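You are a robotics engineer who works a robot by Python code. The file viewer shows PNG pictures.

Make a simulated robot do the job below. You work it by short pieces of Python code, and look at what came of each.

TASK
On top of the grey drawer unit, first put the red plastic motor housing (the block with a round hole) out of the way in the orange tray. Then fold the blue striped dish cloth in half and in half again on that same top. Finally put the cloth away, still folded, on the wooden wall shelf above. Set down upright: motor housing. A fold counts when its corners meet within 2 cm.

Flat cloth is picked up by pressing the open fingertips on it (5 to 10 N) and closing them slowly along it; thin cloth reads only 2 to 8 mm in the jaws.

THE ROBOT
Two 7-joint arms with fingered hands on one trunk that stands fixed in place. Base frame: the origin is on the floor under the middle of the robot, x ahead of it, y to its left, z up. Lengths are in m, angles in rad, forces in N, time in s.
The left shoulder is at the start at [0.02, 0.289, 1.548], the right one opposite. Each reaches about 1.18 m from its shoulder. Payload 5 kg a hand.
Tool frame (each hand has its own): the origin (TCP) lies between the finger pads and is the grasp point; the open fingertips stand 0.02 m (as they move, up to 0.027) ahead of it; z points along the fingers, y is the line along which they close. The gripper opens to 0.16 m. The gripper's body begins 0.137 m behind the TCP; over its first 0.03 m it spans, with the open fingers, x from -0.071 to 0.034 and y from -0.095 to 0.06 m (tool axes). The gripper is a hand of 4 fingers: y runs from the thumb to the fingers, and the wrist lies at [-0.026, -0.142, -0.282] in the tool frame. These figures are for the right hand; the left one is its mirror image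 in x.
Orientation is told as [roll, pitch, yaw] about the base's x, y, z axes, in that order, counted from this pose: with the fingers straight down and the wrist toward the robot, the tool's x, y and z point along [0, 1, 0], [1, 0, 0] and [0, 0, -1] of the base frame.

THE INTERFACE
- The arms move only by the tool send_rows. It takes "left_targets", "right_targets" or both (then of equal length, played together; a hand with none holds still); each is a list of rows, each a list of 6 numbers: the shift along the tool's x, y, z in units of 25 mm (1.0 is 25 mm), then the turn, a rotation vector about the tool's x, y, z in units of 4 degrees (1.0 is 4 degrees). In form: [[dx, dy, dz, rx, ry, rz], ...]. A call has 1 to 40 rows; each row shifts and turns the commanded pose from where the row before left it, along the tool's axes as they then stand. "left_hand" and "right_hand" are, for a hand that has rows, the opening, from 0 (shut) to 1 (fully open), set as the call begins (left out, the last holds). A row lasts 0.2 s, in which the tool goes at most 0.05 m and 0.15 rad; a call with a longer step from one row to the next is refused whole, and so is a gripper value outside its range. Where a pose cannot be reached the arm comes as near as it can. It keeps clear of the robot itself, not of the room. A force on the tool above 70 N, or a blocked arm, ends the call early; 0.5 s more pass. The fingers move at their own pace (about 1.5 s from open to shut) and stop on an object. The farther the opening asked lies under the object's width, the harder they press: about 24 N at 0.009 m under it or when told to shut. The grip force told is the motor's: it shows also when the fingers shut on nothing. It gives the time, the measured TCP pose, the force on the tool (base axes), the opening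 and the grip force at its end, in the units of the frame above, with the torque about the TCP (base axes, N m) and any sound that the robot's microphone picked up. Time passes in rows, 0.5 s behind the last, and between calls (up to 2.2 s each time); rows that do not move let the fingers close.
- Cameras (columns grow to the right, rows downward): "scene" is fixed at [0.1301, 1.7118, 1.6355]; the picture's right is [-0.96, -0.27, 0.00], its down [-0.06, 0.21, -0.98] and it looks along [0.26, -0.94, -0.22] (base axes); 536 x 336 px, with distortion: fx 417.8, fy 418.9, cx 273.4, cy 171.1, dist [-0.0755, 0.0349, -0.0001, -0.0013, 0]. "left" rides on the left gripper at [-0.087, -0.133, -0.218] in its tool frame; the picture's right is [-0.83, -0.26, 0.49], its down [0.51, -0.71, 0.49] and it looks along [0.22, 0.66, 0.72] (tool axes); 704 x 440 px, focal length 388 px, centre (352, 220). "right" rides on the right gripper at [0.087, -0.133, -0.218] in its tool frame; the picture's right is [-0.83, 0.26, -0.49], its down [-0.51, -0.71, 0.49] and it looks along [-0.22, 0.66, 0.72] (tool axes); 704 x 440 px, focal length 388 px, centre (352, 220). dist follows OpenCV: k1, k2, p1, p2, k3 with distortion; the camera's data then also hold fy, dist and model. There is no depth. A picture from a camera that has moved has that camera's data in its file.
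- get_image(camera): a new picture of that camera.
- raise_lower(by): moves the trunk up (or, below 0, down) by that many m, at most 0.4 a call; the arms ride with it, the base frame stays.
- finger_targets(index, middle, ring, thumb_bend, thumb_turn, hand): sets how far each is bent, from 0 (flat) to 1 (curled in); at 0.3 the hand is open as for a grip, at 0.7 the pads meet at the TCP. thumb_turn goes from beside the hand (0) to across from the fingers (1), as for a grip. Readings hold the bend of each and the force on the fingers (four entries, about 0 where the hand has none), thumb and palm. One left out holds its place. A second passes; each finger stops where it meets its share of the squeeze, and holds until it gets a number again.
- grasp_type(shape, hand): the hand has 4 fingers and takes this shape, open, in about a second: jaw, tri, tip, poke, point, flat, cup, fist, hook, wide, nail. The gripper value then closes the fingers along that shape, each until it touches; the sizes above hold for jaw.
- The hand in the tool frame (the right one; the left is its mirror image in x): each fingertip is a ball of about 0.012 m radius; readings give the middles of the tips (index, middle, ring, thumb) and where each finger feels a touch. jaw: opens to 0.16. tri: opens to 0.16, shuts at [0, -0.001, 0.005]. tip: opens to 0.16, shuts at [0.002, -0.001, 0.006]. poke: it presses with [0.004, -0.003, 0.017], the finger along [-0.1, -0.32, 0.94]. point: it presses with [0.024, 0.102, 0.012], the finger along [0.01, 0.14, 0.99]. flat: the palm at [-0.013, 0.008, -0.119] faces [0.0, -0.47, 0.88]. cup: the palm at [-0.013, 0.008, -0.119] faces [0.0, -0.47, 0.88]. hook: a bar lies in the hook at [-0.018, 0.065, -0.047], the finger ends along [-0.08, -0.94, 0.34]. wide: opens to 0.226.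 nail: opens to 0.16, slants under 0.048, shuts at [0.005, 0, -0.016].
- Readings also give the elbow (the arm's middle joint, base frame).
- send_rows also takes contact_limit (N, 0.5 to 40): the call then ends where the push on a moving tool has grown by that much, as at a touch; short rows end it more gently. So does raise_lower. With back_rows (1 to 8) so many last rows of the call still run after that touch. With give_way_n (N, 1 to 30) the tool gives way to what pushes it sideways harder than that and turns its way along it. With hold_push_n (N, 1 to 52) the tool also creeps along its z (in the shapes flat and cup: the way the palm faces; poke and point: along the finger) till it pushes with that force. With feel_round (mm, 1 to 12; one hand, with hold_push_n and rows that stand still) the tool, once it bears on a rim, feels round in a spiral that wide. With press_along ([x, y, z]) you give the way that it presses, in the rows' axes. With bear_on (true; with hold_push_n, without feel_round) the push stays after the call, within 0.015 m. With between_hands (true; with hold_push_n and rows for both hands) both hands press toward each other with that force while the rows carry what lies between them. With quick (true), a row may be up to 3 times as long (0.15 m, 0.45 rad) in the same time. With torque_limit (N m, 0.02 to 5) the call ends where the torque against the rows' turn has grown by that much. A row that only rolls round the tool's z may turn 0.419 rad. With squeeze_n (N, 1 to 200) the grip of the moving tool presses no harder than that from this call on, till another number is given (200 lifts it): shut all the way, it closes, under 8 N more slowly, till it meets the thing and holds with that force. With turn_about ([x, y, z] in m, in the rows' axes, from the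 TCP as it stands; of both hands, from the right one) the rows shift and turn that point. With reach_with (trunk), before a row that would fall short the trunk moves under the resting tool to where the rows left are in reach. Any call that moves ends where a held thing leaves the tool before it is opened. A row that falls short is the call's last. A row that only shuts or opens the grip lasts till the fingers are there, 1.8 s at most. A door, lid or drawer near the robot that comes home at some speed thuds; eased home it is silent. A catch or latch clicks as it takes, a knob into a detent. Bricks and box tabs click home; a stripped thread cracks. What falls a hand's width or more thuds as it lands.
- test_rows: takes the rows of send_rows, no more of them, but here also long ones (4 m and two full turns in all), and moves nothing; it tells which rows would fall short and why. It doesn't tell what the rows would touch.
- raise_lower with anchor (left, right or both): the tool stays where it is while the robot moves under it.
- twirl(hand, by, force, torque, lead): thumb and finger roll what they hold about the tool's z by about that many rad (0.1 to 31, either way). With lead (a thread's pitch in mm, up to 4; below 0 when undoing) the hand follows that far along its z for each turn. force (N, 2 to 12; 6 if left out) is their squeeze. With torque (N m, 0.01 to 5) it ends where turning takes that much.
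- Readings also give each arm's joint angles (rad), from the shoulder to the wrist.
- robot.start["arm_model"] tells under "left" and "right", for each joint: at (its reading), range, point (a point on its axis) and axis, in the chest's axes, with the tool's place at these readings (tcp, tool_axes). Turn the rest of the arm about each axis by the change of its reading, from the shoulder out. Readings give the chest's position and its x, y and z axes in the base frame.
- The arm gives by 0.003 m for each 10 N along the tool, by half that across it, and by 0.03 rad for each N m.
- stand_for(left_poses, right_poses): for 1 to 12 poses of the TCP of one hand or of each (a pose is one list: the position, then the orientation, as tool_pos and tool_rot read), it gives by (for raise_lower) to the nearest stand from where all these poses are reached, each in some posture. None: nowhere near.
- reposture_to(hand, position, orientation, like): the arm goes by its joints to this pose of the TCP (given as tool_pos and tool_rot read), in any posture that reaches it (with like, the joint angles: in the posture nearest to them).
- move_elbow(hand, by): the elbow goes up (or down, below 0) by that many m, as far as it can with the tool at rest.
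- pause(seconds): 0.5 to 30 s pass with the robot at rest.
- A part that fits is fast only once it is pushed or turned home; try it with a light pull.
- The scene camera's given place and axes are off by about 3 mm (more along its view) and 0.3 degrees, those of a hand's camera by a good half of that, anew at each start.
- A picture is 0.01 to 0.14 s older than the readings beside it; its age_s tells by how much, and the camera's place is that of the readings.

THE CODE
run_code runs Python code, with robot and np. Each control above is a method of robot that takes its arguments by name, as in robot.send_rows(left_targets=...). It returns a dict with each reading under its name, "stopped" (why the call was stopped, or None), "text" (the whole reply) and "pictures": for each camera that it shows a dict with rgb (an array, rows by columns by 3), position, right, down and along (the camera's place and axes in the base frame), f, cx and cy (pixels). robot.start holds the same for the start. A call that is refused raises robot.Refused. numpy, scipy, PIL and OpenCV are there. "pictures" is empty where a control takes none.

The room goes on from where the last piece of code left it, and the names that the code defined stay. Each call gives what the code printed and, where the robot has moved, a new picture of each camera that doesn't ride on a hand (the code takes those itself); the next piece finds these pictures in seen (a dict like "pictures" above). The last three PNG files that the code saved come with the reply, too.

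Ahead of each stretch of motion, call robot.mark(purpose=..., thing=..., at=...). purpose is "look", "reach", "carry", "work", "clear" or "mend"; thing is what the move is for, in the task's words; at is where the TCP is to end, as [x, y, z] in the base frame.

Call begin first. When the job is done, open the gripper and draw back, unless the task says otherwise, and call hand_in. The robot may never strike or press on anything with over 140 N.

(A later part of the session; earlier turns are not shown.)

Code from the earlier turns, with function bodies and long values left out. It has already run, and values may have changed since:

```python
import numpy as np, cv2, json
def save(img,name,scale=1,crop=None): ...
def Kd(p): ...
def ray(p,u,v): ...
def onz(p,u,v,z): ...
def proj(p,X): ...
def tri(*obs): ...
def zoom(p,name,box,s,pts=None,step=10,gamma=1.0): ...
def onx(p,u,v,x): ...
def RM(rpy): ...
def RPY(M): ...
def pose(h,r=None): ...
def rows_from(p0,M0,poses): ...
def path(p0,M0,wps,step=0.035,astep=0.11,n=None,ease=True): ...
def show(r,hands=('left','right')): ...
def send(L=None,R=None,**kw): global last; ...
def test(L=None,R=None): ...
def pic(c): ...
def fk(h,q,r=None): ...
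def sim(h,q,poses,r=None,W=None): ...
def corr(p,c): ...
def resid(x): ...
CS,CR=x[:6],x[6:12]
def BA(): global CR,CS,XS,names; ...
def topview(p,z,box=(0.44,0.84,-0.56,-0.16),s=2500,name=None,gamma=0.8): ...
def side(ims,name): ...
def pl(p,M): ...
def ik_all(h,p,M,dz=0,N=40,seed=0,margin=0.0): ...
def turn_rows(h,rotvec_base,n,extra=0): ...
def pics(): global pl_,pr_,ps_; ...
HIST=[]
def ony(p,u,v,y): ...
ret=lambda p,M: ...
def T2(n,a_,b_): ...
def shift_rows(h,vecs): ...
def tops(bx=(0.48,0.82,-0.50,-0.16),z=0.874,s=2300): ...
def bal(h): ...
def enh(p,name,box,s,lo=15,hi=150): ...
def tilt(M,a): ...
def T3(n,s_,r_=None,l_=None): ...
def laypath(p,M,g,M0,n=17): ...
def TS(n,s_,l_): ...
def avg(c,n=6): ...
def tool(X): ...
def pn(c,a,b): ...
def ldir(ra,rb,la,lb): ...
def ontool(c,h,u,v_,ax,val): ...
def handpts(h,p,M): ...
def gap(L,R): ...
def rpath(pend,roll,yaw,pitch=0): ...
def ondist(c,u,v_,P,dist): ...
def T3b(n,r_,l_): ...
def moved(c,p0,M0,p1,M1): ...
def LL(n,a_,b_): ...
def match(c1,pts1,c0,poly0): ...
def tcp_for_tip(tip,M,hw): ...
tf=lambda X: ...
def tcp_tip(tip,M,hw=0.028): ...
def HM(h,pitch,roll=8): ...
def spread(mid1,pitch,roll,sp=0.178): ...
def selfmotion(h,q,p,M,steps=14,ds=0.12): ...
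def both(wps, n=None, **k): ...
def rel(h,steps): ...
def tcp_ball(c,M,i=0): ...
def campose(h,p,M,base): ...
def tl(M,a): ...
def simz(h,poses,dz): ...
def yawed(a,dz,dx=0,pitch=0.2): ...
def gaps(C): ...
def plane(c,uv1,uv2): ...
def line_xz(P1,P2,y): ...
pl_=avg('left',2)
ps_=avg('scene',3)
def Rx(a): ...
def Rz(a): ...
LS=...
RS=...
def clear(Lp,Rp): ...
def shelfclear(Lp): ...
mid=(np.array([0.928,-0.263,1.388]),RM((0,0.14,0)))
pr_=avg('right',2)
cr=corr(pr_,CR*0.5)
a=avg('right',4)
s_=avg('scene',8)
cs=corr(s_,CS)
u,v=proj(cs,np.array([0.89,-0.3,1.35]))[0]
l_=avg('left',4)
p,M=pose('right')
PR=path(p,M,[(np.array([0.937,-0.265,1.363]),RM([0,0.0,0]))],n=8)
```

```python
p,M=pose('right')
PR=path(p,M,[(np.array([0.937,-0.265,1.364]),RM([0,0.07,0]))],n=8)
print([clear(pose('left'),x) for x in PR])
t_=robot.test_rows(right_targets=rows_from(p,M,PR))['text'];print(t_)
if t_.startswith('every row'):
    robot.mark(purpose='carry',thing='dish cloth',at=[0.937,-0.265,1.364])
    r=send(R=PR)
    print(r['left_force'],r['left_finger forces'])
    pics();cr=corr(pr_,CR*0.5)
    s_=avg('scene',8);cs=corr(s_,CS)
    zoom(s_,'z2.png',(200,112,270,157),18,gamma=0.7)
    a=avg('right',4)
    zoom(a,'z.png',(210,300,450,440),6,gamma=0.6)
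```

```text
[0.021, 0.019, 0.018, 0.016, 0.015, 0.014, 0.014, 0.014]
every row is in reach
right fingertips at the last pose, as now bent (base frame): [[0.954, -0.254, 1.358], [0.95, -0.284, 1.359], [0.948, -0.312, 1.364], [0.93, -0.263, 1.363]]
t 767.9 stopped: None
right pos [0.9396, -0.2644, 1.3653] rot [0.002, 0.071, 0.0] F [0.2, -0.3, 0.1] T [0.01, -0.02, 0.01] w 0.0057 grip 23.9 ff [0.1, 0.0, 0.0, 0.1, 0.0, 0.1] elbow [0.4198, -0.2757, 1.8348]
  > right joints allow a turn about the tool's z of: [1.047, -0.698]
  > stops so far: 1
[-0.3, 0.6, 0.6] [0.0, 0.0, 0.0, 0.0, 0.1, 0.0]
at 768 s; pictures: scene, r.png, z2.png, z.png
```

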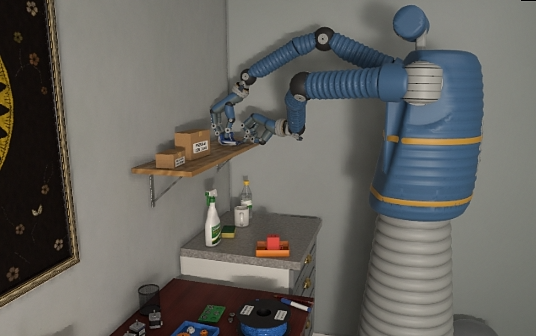

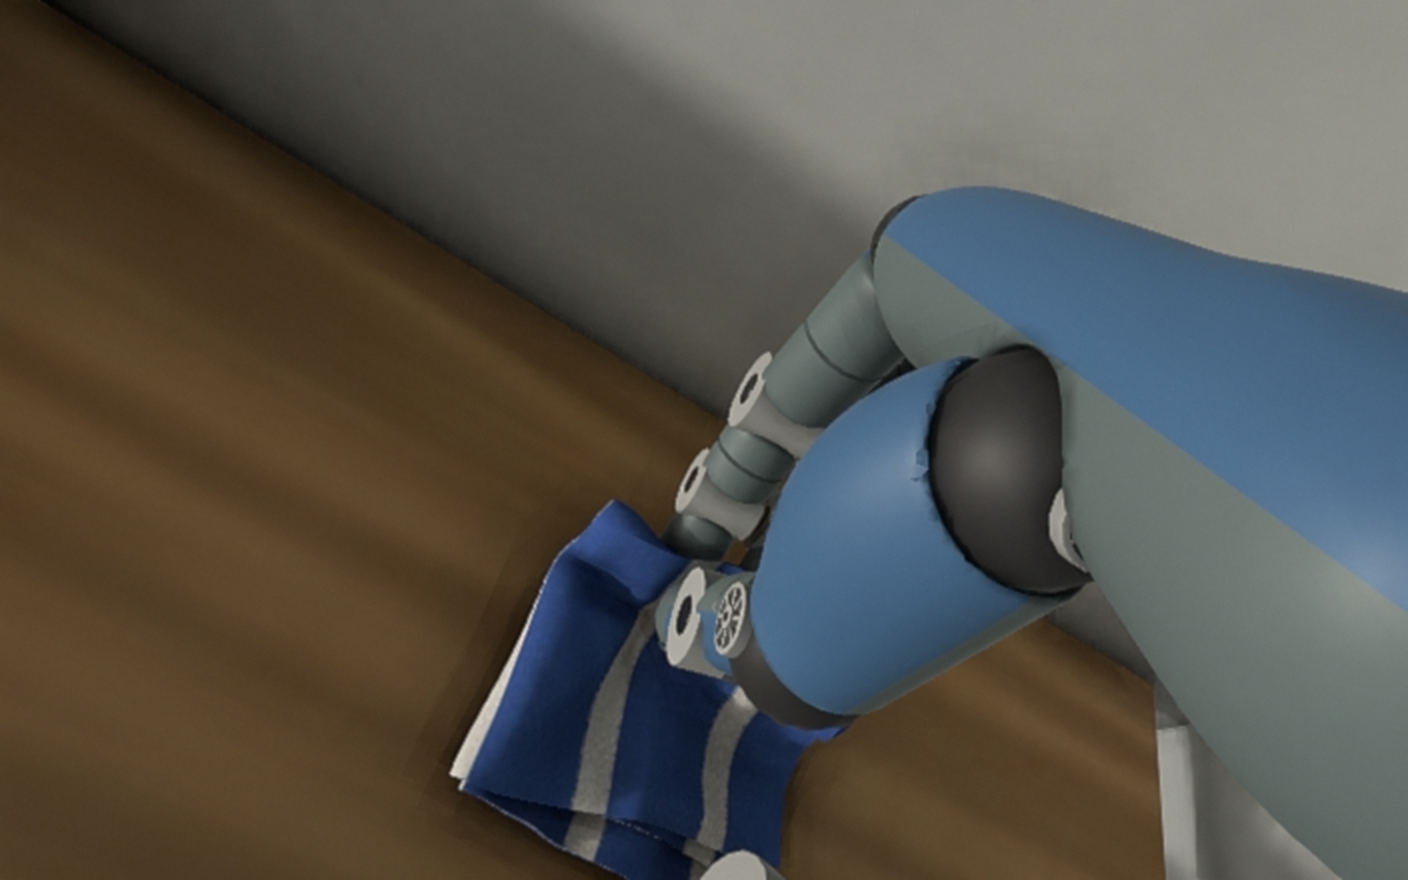

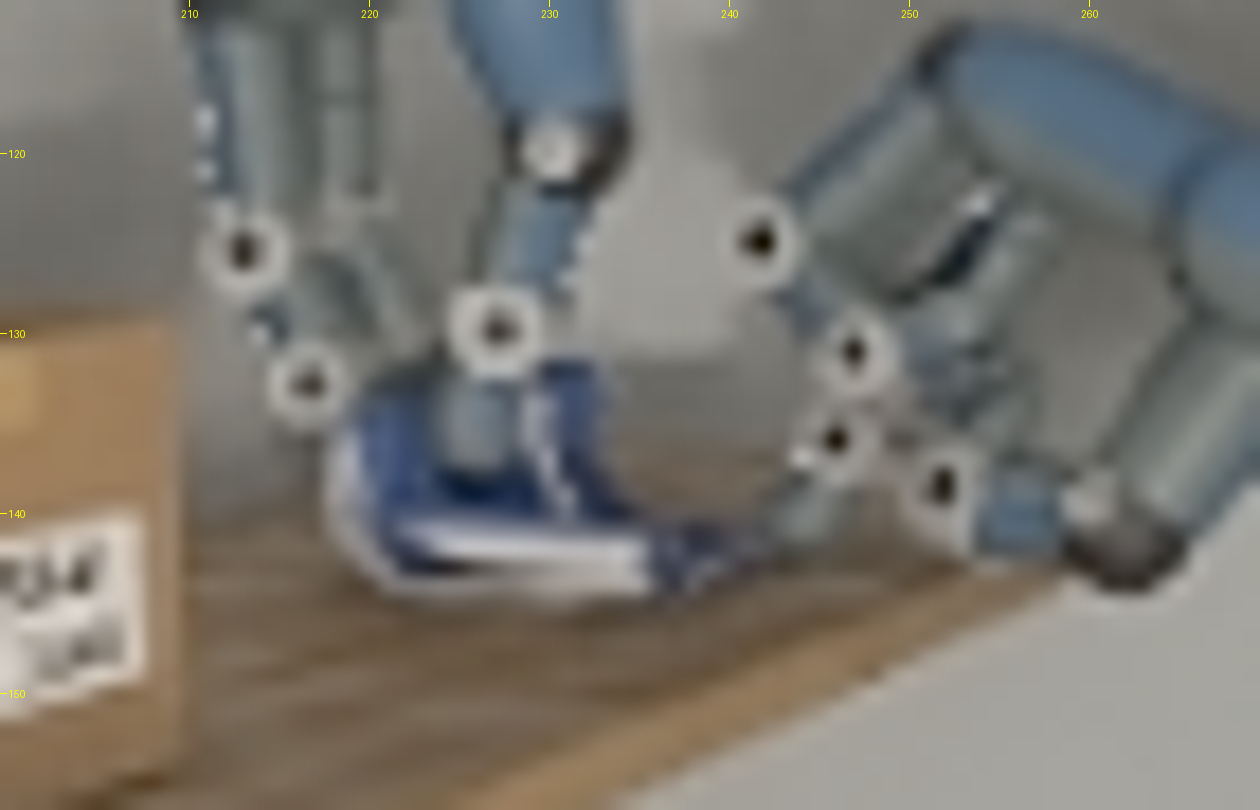

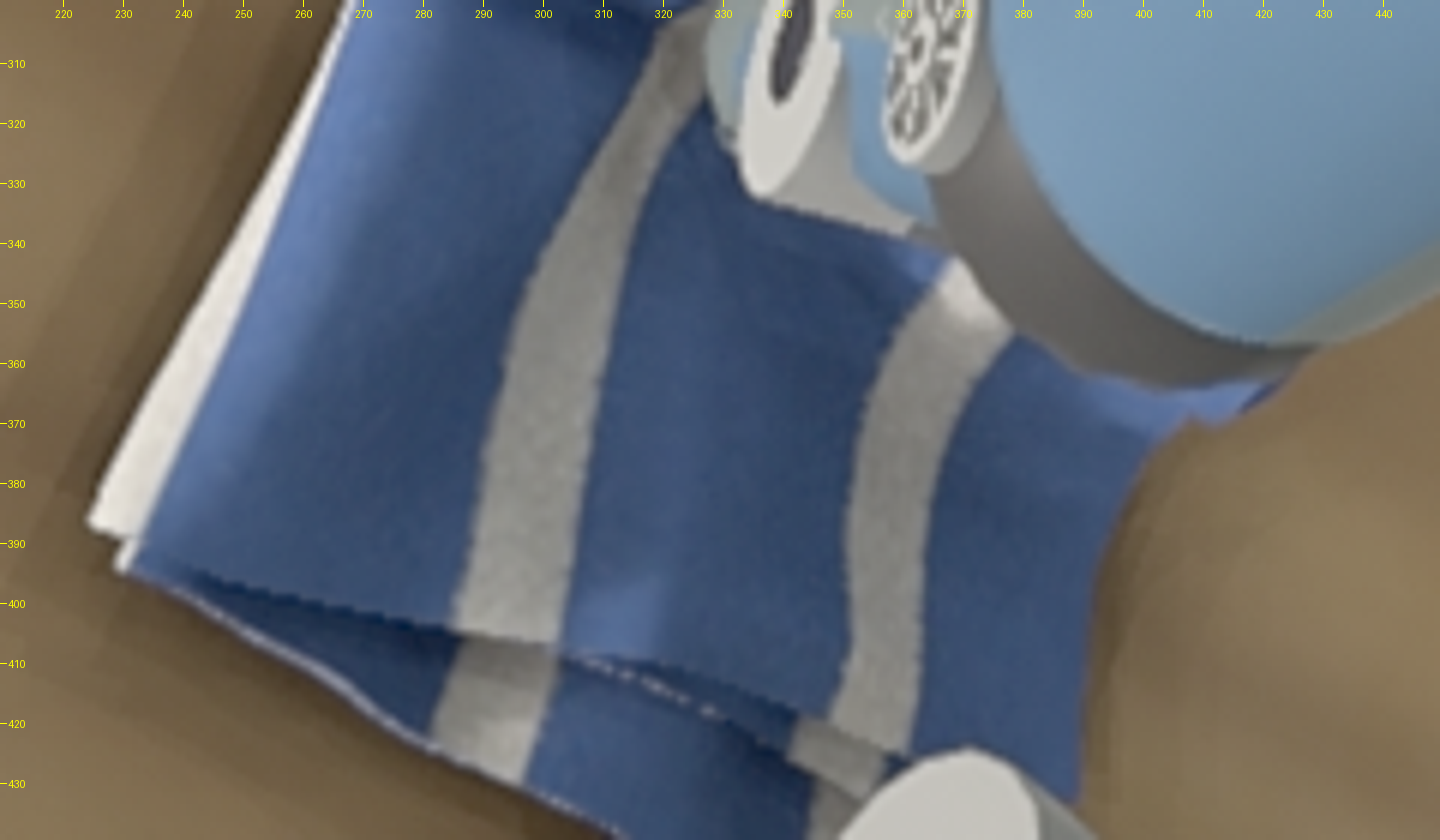

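```python
for nm,uv in (('C1',(389,434)),('side',(392,400)),('st2 top',(355,423)),('st2 2nd',(348,429)),('st1 top',(294,406)),('st1 low',(289,426)),('FL',(230,394)),('FR',(224,387)),('lowedge',(313,439))):
    print(nm,[np.round(onz(cr,*uv,z),4) for z in (1.323,1.33,1.34)])
l_=avg('left',4)
zoom(l_,'z3.png',(330,260,420,360),9,gamma=0.6)
zoom(a,'z.png',(330,390,420,440),14,gamma=0.6)
print(proj(cr,np.array([[0.866,-0.338,1.323],[0.862,-0.332,1.325],[0.852,-0.3217,1.333]])))
```

```text
C1 [array([ 0.879 , -0.3391,  1.323 ]), array([ 0.8773, -0.3349,  1.33  ]), array([ 0.875 , -0.3289,  1.34  ])]
side [array([ 0.9013, -0.3355,  1.323 ]), array([ 0.8991, -0.3314,  1.33  ]), array([ 0.896 , -0.3255,  1.34  ])]
st2 top [array([ 0.8761, -0.3109,  1.323 ]), array([ 0.8745, -0.3075,  1.33  ]), array([ 0.8723, -0.3025,  1.34  ])]
st2 2nd [array([ 0.8707, -0.307 ,  1.323 ]), array([ 0.8693, -0.3036,  1.33  ]), array([ 0.8673, -0.2989,  1.34  ])]
st1 top [array([ 0.8697, -0.2649,  1.323 ]), array([ 0.8684, -0.2627,  1.33  ]), array([ 0.8664, -0.2595,  1.34  ])]
st1 low [array([ 0.8579, -0.2664,  1.323 ]), array([ 0.8568, -0.2641,  1.33  ]), array([ 0.8553, -0.2608,  1.34  ])]
FL [array([ 0.8608, -0.223 ,  1.323 ]), array([ 0.8597, -0.2219,  1.33  ]), array([ 0.858 , -0.2203,  1.34  ])]
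FR [array([ 0.863 , -0.2178,  1.323 ]), array([ 0.8618, -0.2168,  1.33  ]), array([ 0.8601, -0.2153,  1.34  ])]
lowedge [array([ 0.8567, -0.2848,  1.323 ]), array([ 0.8556, -0.2821,  1.33  ]), array([ 0.8542, -0.2781,  1.34  ])]
[[383.4318 453.5082]
 [376.3657 456.7912]
 [365.7152 468.4658]]
at 768 s; pictures: z3.png, z.png
```

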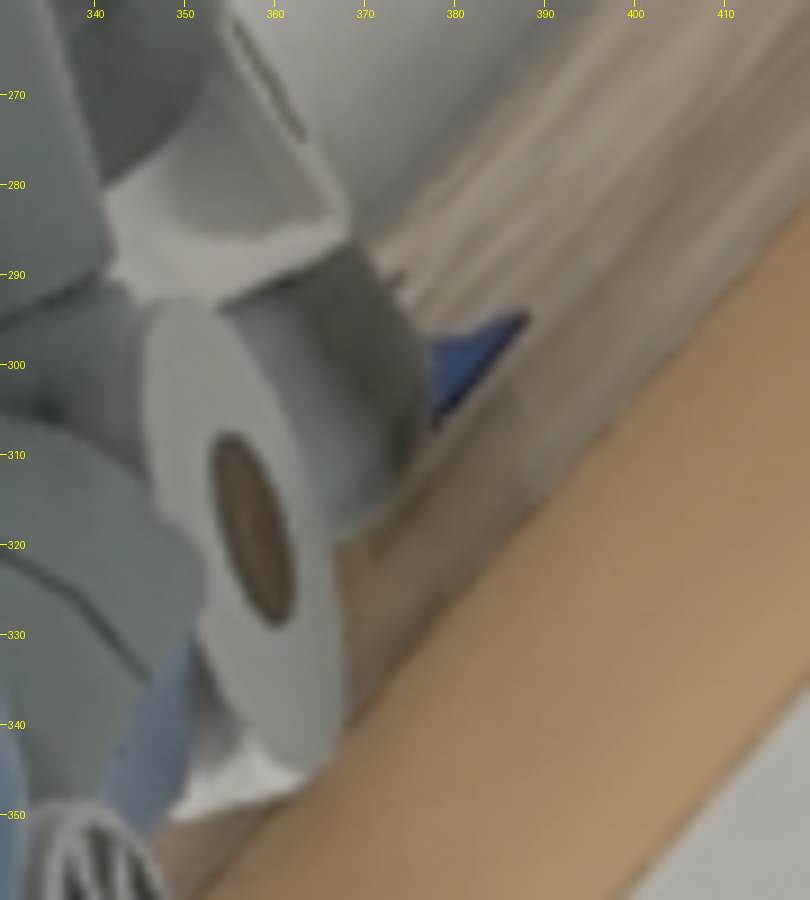

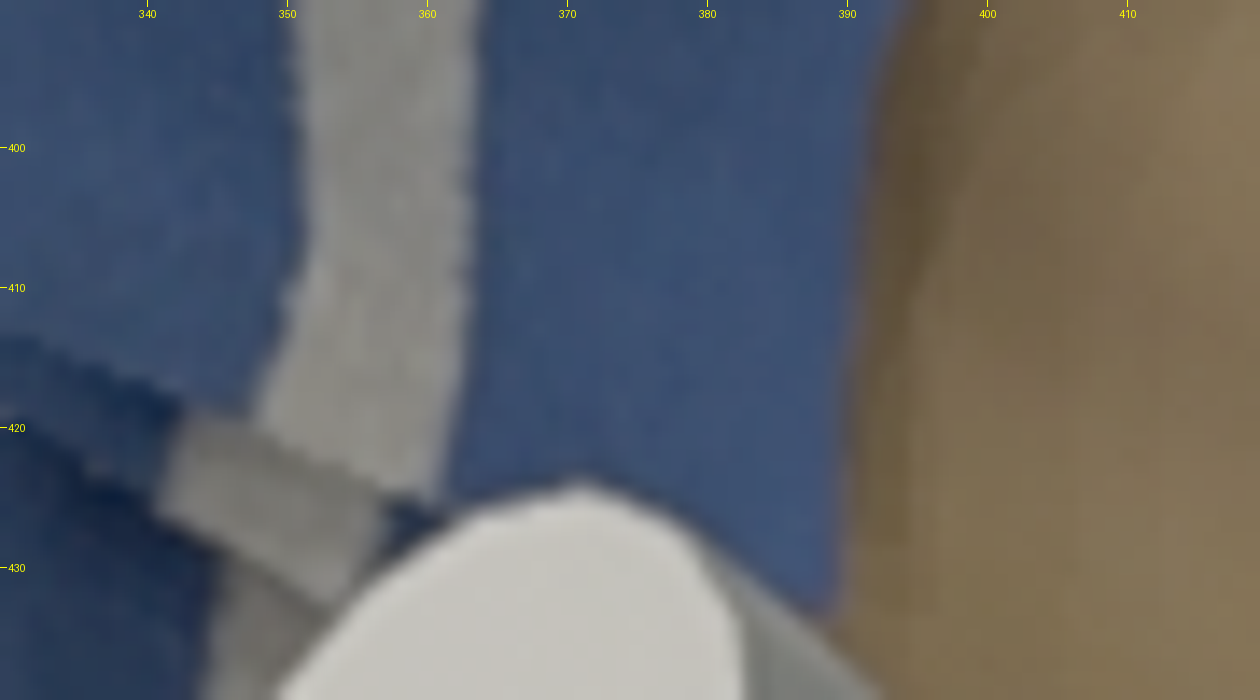

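```python
for i in range(-5,0): print(i,HIST[i][3]['time_s'],HIST[i][0]['position'])
H0=[h for h in HIST if abs(h[3]['time_s']-760.9)<0.1][-1]
zoom(H0[0],'z0.png',(360,275,400,315),20,gamma=0.6)
zoom(l_,'z3.png',(360,275,400,315),20,gamma=0.6)
c0=corr(H0[1],CR*0.5)
print('C4 before',onz(c0,357.5,415,1.321))
print(proj(H0[0],onz(c0,357.5,415,1.321)))
for x in (0.85,0.86,0.87,0.88): print(x,onx(l_,388.5,294,x),onx(l_,374.5,289.5,x))
```

```text
-5 758.6 [ 0.555  -0.3407  1.364 ]
-4 760.9 [ 0.5643 -0.3405  1.3521]
-3 763.6 [ 0.5795 -0.3407  1.3538]
-2 765.8 [ 0.5792 -0.3409  1.3539]
-1 767.9 [ 0.5795 -0.3407  1.3539]
C4 before [ 0.8522 -0.3392  1.321 ]
[[384.9331 292.9593]]
0.85 [ 0.85   -0.3401  1.3218] [ 0.85   -0.3359  1.331 ]
0.86 [ 0.86   -0.3401  1.3207] [ 0.86   -0.3357  1.3301]
0.87 [ 0.87   -0.34    1.3195] [ 0.87   -0.3355  1.3293]
0.88 [ 0.88   -0.34    1.3183] [ 0.88   -0.3354  1.3285]
at 768 s; pictures: z0.png, z3.png
```

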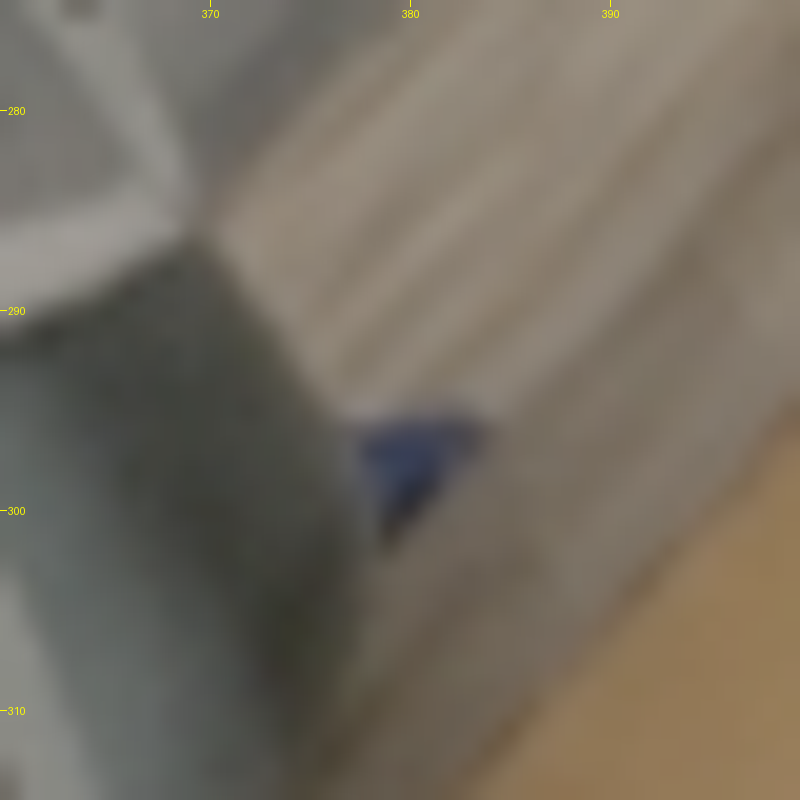

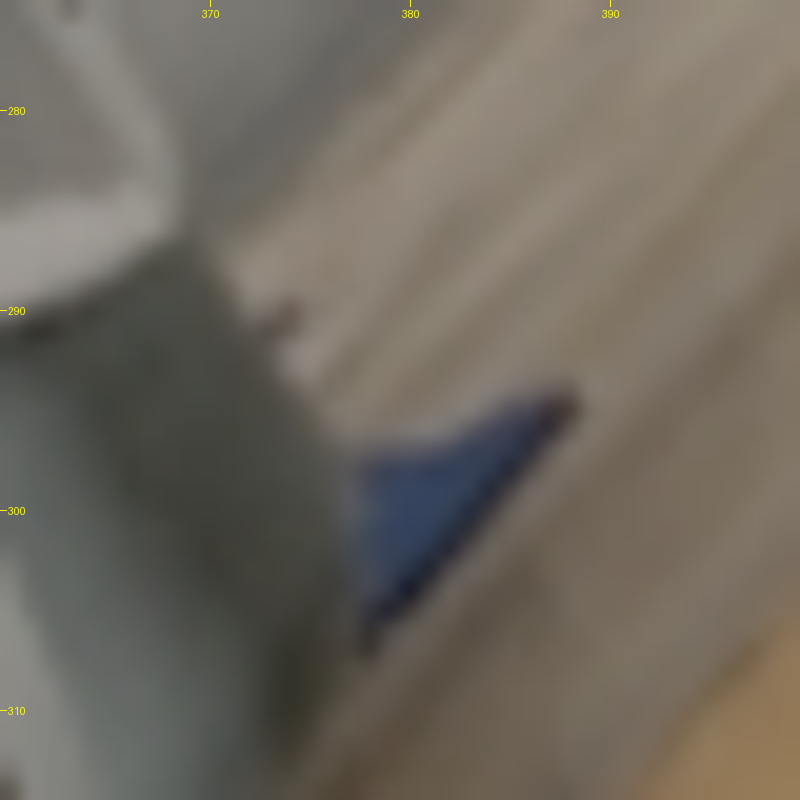

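```python
p,M=pose('right')
PR=[(p,M)]*3+path(p,M,[(p+np.array([0.009,0,0.004]),RM([0,0.02,0])),(p+np.array([0.012,0,0.03]),RM([0,0.02,0])),(p+np.array([0.006,0,0.055]),RM([0,0.08,0]))],n=10)
print([clear(pose('left'),x) for x in PR])
t_=robot.test_rows(right_targets=rows_from(p,M,PR))['text'];print(t_)
print([round(float((x[0]+x[1]@np.array([0,0.079+0.01,-0.06]))[0]),3) for x in PR],[round(float((x[0]+x[1]@np.array([0,0.075,-0.11]))[0]),3) for x in PR])
```

```text
[0.017, 0.017, 0.017, 0.018, 0.02, 0.021, 0.024, 0.029, 0.034, 0.04, 0.045, 0.047, 0.047]
every row is in reach
right fingertips at the last pose, as now bent (base frame): [[0.959, -0.254, 1.413], [0.955, -0.284, 1.414], [0.954, -0.312, 1.419], [0.936, -0.263, 1.418]]
[1.033, 1.033, 1.033, 1.034, 1.037, 1.039, 1.04, 1.041, 1.042, 1.042, 1.041, 1.04, 1.039] [1.022, 1.022, 1.022, 1.023, 1.025, 1.026, 1.027, 1.028, 1.029, 1.03, 1.03, 1.03, 1.029]
at 768 s; pictures: scene
```

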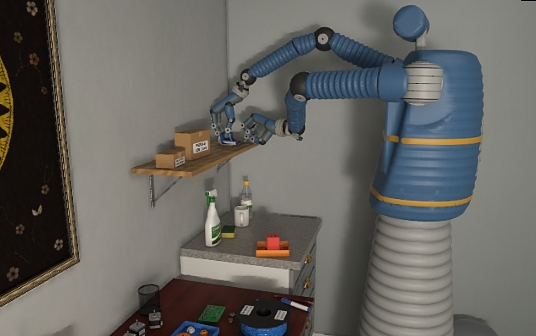

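```python
robot.mark(purpose='clear',thing='dish cloth',at=[float(x) for x in PR[-1][0]])
r=send(R=PR,right_hand=0.22)
print(r['left_force'],r['left_finger forces'])
pics();cr=corr(pr_,CR*0.5)
s_=avg('scene',8);cs=corr(s_,CS)
zoom(s_,'z2.png',(200,112,270,157),18,gamma=0.7)
a=avg('right',4)
zoom(a,'z.png',(210,260,450,440),6,gamma=0.6)
```

```text
t 771.8 stopped: None
right pos [0.9429, -0.2644, 1.4194] rot [-0.006, 0.077, -0.001] F [-0.2, 0.4, 0.5] T [-0.01, 0.04, -0.01] w 0.0371 grip 0.0 ff [0.0, 0.1, 0.0, 0.0, 0.0, 0.0] elbow [0.4122, -0.2729, 1.8451]
  > right joints allow a turn about the tool's z of: [1.047, -0.698]
  > stops so far: 1
[-1.2, -0.7, -1.1] [0.0, 0.0, 0.0, 0.1, 0.0, 0.0]
at 772 s; pictures: scene, r.png, z2.png, z.png
```

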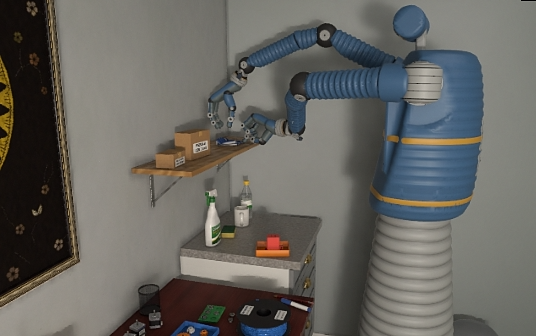

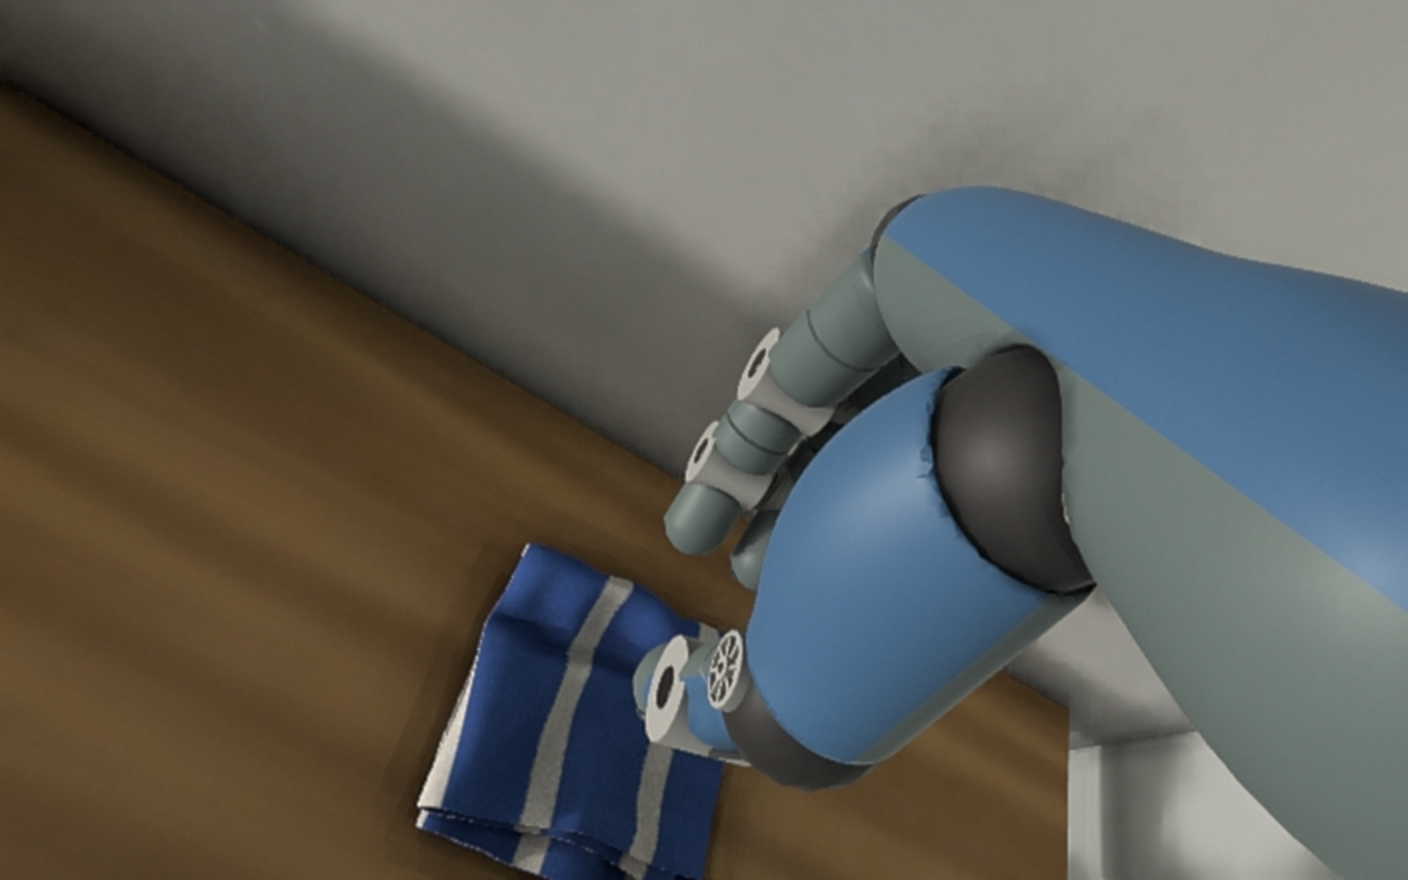

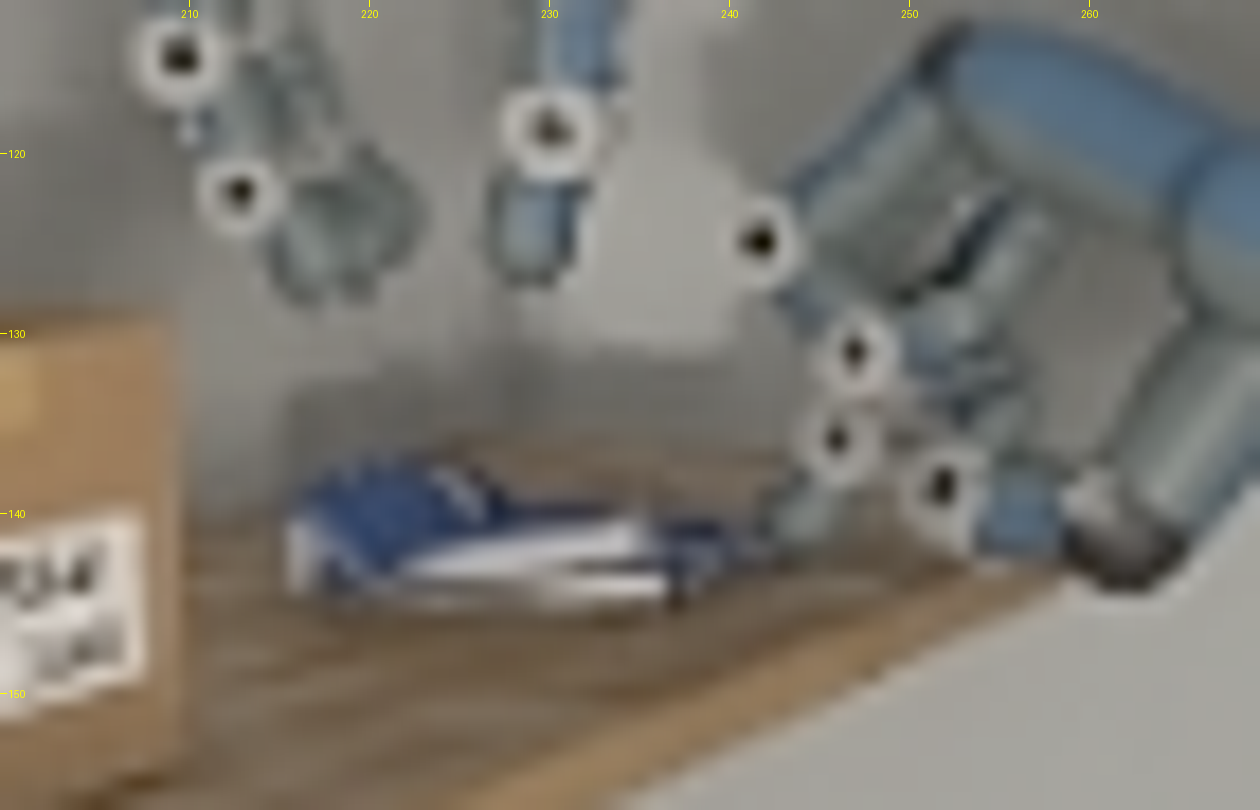

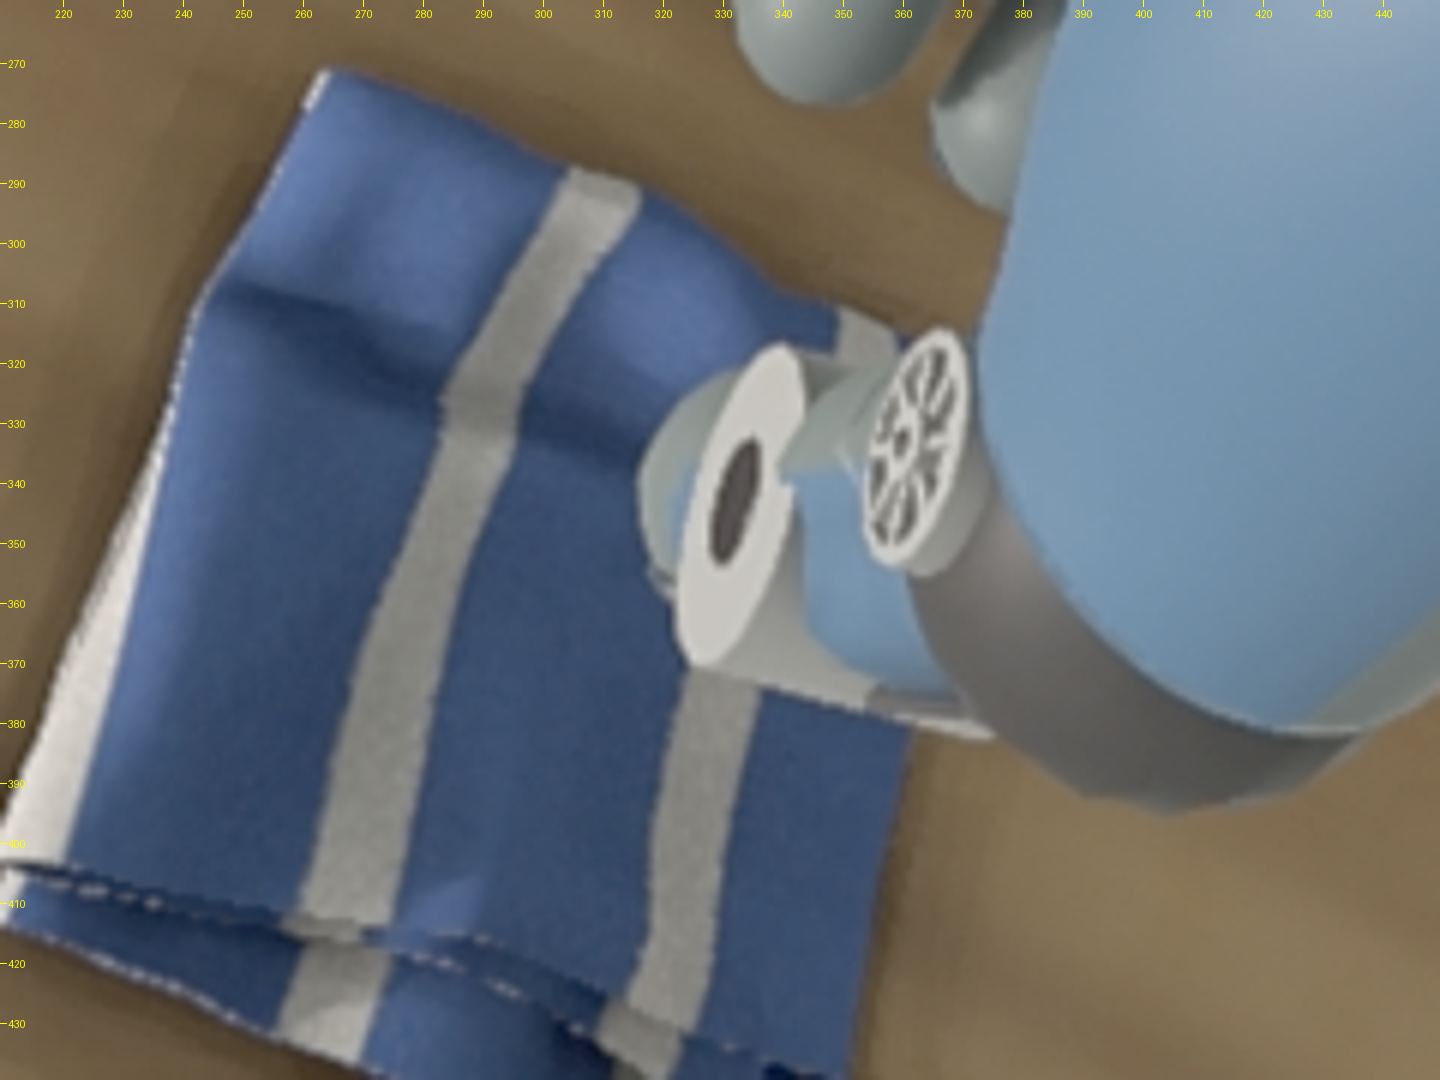

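```python
K=np.array([[0.868,-0.333,1.326],[0.86,-0.22,1.335],[0.97,-0.33,1.33]])
pL,ML=pose('left');pR,MR=pose('right')
for pos,rpy in (((0.90,-0.37,1.43),(0,0.12,0)),((0.88,-0.38,1.42),(0,0.12,0)),((0.87,-0.39,1.42),(0,0.1,0)),((0.89,-0.40,1.42),(0,0.2,0))):
    c=campose('right',np.array(pos),RM(rpy),pr_);print(pos,np.round(c['position'],3),np.round(proj(c,K)).tolist())
for pos in ((0.785,-0.275,1.36),(0.78,-0.26,1.37),(0.77,-0.28,1.37)):
    c=campose('left',np.array(pos),ML,pl_);print(pos,np.round(c['position'],3),np.round(proj(c,K)).tolist())
```

```text
(0.9, -0.37, 1.43) [ 0.795 -0.285  1.663] [[244.0, 346.0], [103.0, 288.0], [292.0, 244.0]]
(0.88, -0.38, 1.42) [ 0.775 -0.295  1.653] [[247.0, 316.0], [107.0, 254.0], [295.0, 219.0]]
(0.87, -0.39, 1.42) [ 0.76  -0.305  1.651] [[241.0, 302.0], [102.0, 238.0], [288.0, 208.0]]
(0.89, -0.4, 1.42) [ 0.804 -0.315  1.661] [[223.0, 308.0], [78.0, 245.0], [277.0, 207.0]]
(0.785, -0.275, 1.36) [ 0.516 -0.299  1.378] [[422.0, 273.0], [329.0, 364.0], [403.0, 270.0]]
(0.78, -0.26, 1.37) [ 0.511 -0.284  1.388] [[440.0, 268.0], [350.0, 357.0], [417.0, 266.0]]
(0.77, -0.28, 1.37) [ 0.501 -0.304  1.388] [[424.0, 283.0], [335.0, 372.0], [405.0, 278.0]]
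at 772 s; pictures: none, as the robot has not moved
```

```python
gL=np.array([0.785,-0.275,1.36]);gR=np.array([0.895,-0.365,1.435])
PL=path(pL,ML,[(pL+np.array([-0.018,0,0.005]),ML),(gL,ML)],step=0.012,n=11)
PR=[(pR,MR)]*2+path(pR,MR,[(gR,RM([0,0.12,0]))],n=9)
print([clear(a_,b_) for a_,b_ in zip(PL,PR)],[shelfclear(x) for x in PL])
t_=robot.test_rows(left_targets=rows_from(pL,ML,PL),right_targets=rows_from(pR,MR,PR))['text'];print(t_)
if t_.startswith('every row') and min(clear(a_,b_) for a_,b_ in zip(PL,PR))>0.03:
    robot.mark(purpose='clear',thing='dish cloth',at=[float(x) for x in gL])
    r=send(L=PL,R=PR)
    pics()
    a=avg('right',6);l_=avg('left',6);cr=corr(a,CR*0.5);pl_=l_
    u,v=proj(cr,K[0])[0];zoom(a,'z.png',(int(u)-50,int(v)-35,int(u)+40,int(v)+35),14,gamma=0.6)
    u,v=proj(l_,K[0])[0];zoom(l_,'z3.png',(int(u)-50,int(v)-30,int(u)+30,int(v)+50),13,gamma=0.6)
```

```text
[0.047, 0.052, 0.054, 0.053, 0.052, 0.055, 0.062, 0.068, 0.077, 0.087, 0.092] [0.01, 0.013, 0.019, 0.026, 0.03, 0.033, 0.036, 0.04, 0.045, 0.048, 0.05]
every row is in reach
left fingertips at the last pose, as now bent (base frame): [[0.788, -0.281, 1.355], [0.729, -0.257, 1.406], [0.723, -0.228, 1.42], [0.728, -0.281, 1.393]]
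right fingertips at the last pose, as now bent (base frame): [[0.925, -0.355, 1.426], [0.925, -0.384, 1.425], [0.927, -0.414, 1.431], [0.865, -0.365, 1.435]]
t 775.1 stopped: None
left pos [0.7847, -0.2769, 1.3584] rot [0.441, -0.797, -0.607] F [-0.4, 0.0, 0.5] T [0.03, 0.03, -0.03] w 0.0001 grip 0.1 ff [0.1, 0.0, 0.1, 0.0, 0.0, 0.1] elbow [0.4513, 0.1659, 1.6633]
right pos [0.896, -0.3652, 1.4356] rot [0.004, 0.118, 0.0] F [-0.6, 0.1, 1.6] T [0.02, -0.01, -0.01] w 0.0371 grip 0.1 ff [0.0, 0.1, 0.0, 0.0, 0.0, 0.0] elbow [0.3858, -0.3428, 1.8886]
  > left joints allow a turn about the tool's z of: [1.571, -0.873]
  > right joints allow a turn about the tool's z of: [1.222, -0.698]
  > stops so far: 1
at 775 s; pictures: scene, r.png, z.png, z3.png
```

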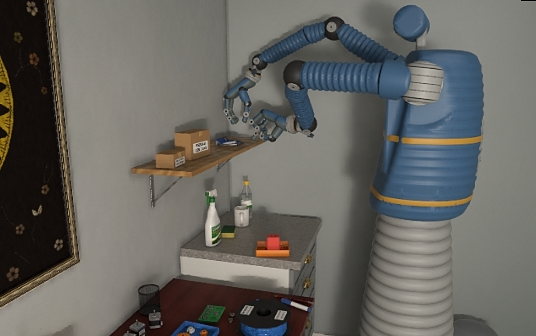

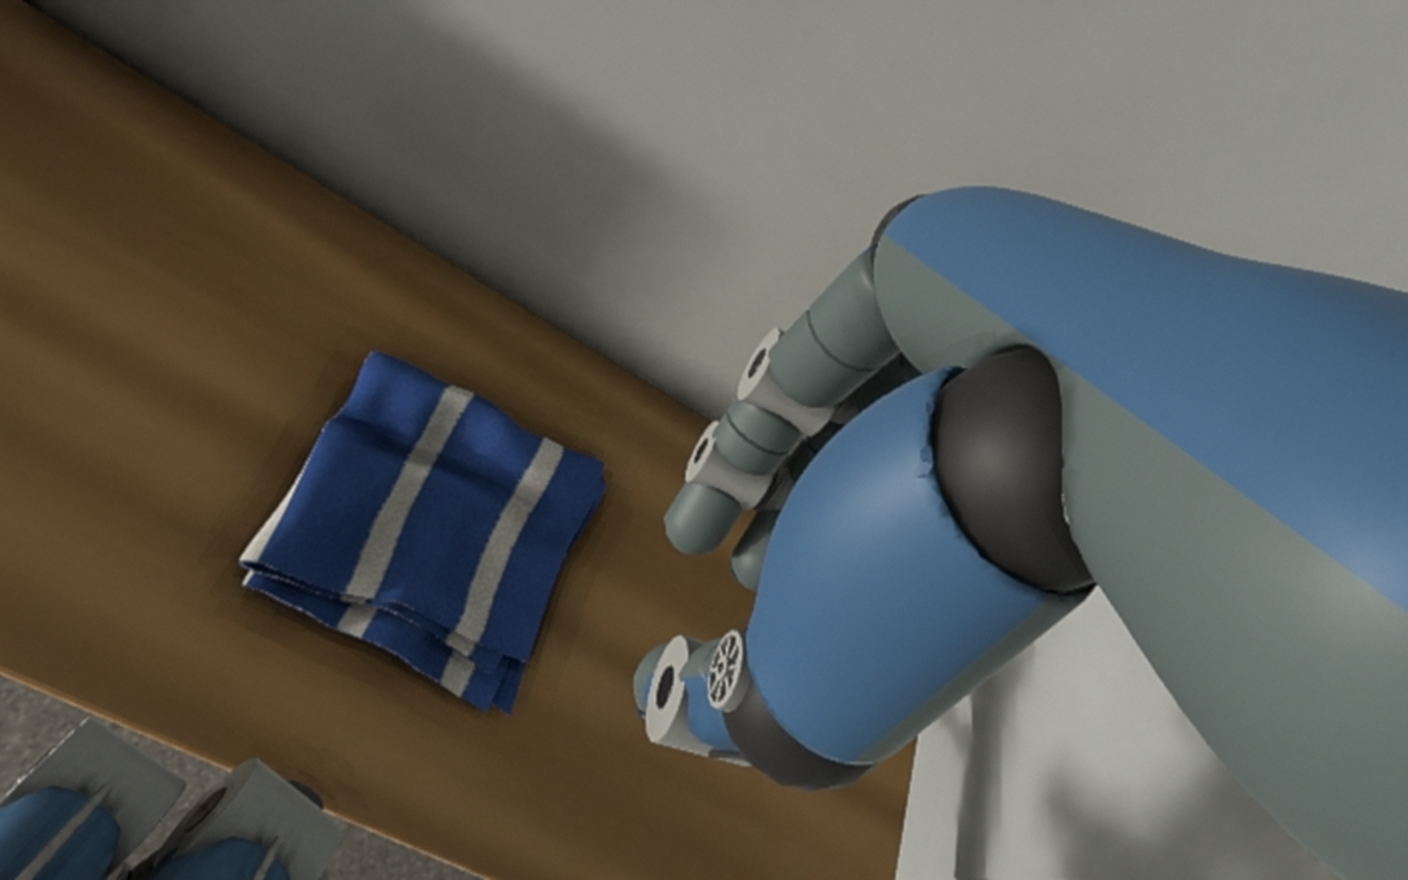

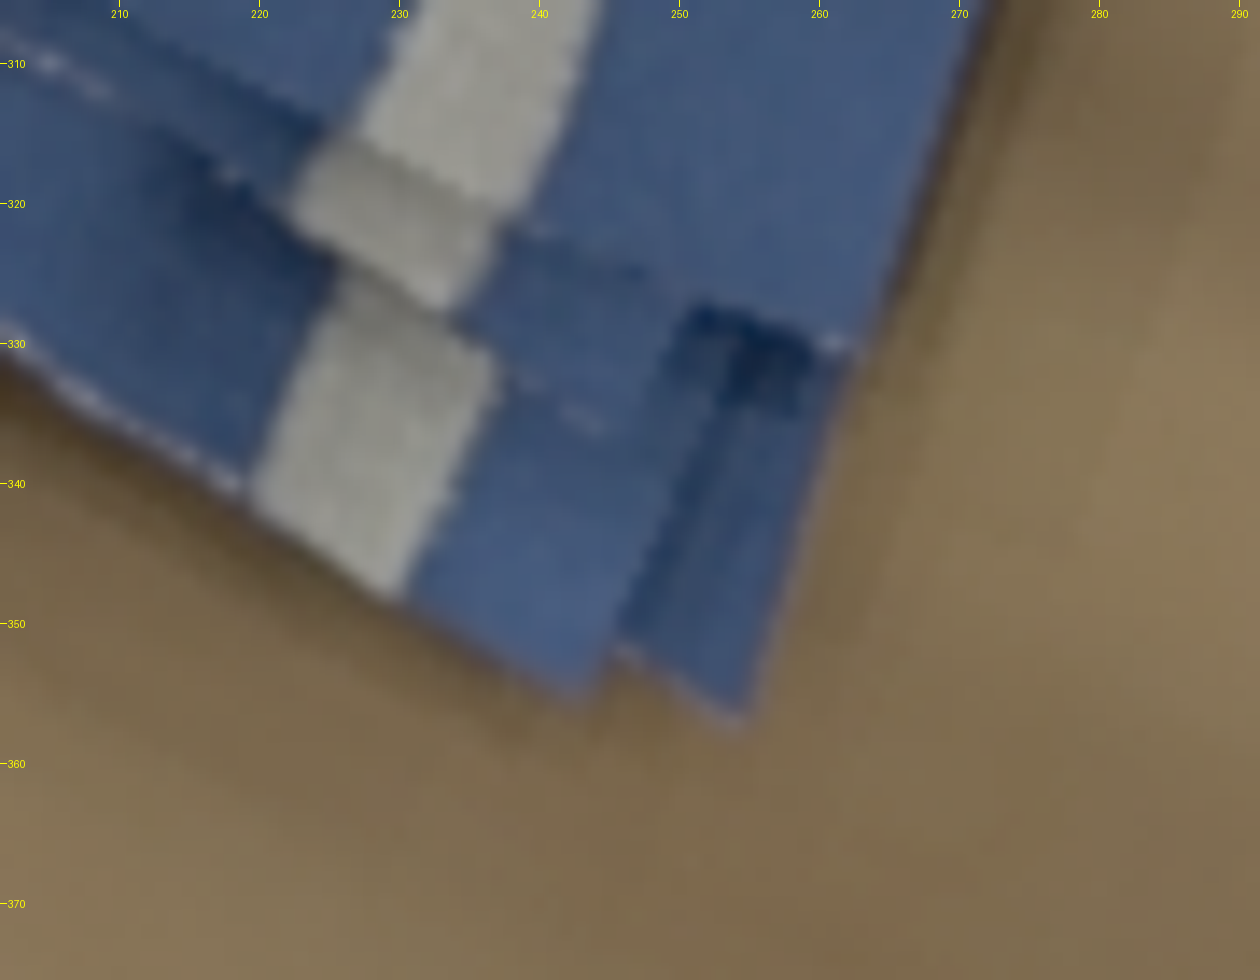

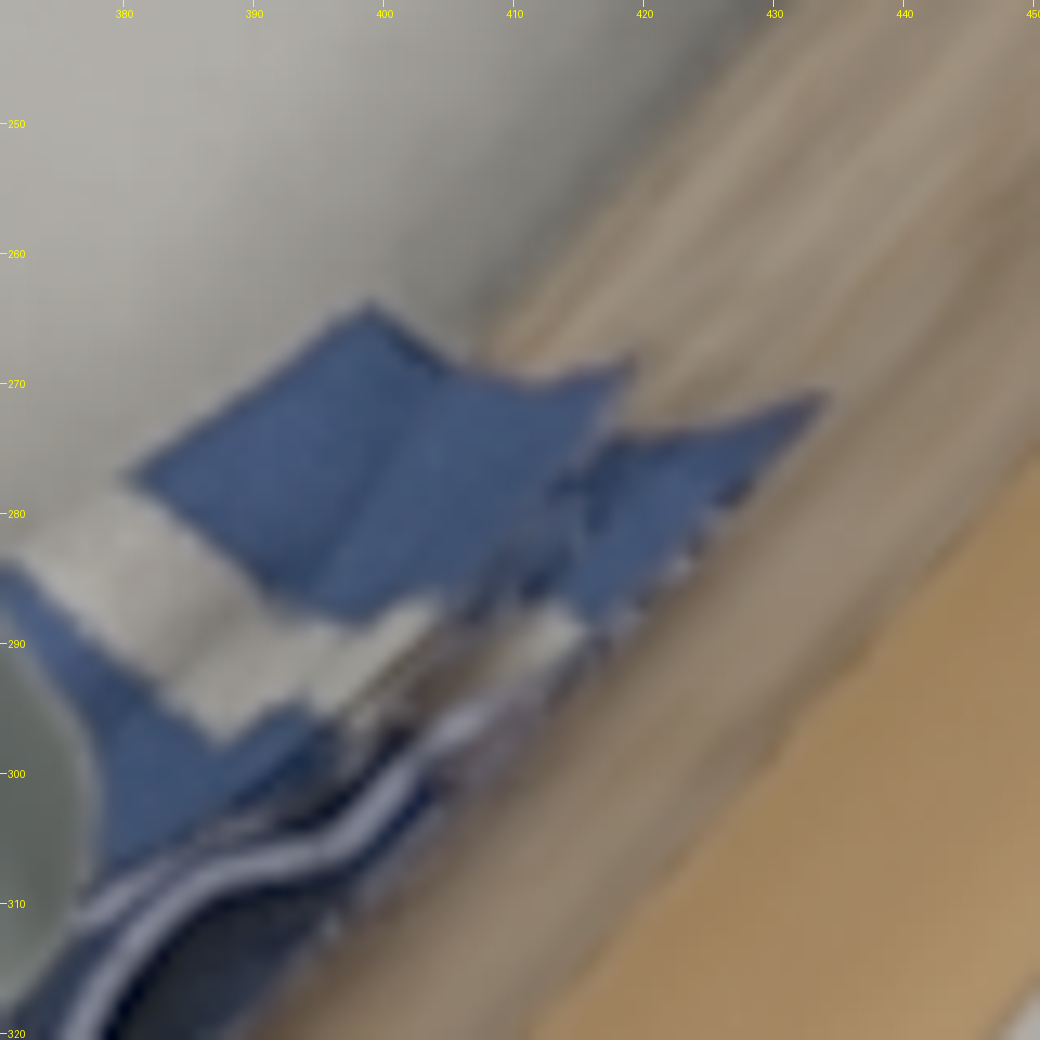

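```python
C={}
C['C1']=T2('C1',(262.5,331),(419.5,267.5))
C['C4']=T2('C4',(254.5,358),(434.5,270.5))
for z in (1.323,1.326,1.329):
    print(z,proj(l_,onz(cr,243,356.5,z)),proj(l_,onz(cr,246,337.5,z)))
C['C3']=onz(cr,243,356.5,1.324);C['C2']=onz(cr,246,337.5,1.328)
print(C);gaps(C)
zoom(l_,'z3.png',(300,250,450,390),8,gamma=0.6)
zoom(a,'z.png',(105,165,315,370),5,gamma=0.6)
```

```text
C1 [ 0.8792 -0.3358  1.3285] [0.0005, 0.0005]
C4 [ 0.8585 -0.3408  1.3199] [0.0007, 0.0007]
1.323 [[426.0944 275.3316]] [[419.5215 278.8248]]
1.326 [[423.249  273.3764]] [[416.8389 276.9236]]
1.329 [[420.3969 271.4166]] [[414.1484 275.0167]]
{'C1': array([ 0.8792, -0.3358,  1.3285]), 'C4': array([ 0.8585, -0.3408,  1.3199]), 'C3': array([ 0.8548, -0.3315,  1.324 ]), 'C2': array([ 0.8685, -0.3261,  1.328 ])}
C1 C4 [0.0207 0.005  0.0086] 2D 0.0213 3D 0.0229
C1 C3 [ 0.0244 -0.0043  0.0045] 2D 0.0248 3D 0.0252
C1 C2 [ 0.0107 -0.0097  0.0005] 2D 0.0144 3D 0.0144
C4 C3 [ 0.0037 -0.0093 -0.0041] 2D 0.0100 3D 0.0108
C4 C2 [-0.01   -0.0147 -0.0081] 2D 0.0177 3D 0.0195
C3 C2 [-0.0137 -0.0054 -0.004 ] 2D 0.0147 3D 0.0152
at 775 s; pictures: z3.png, z.png
```

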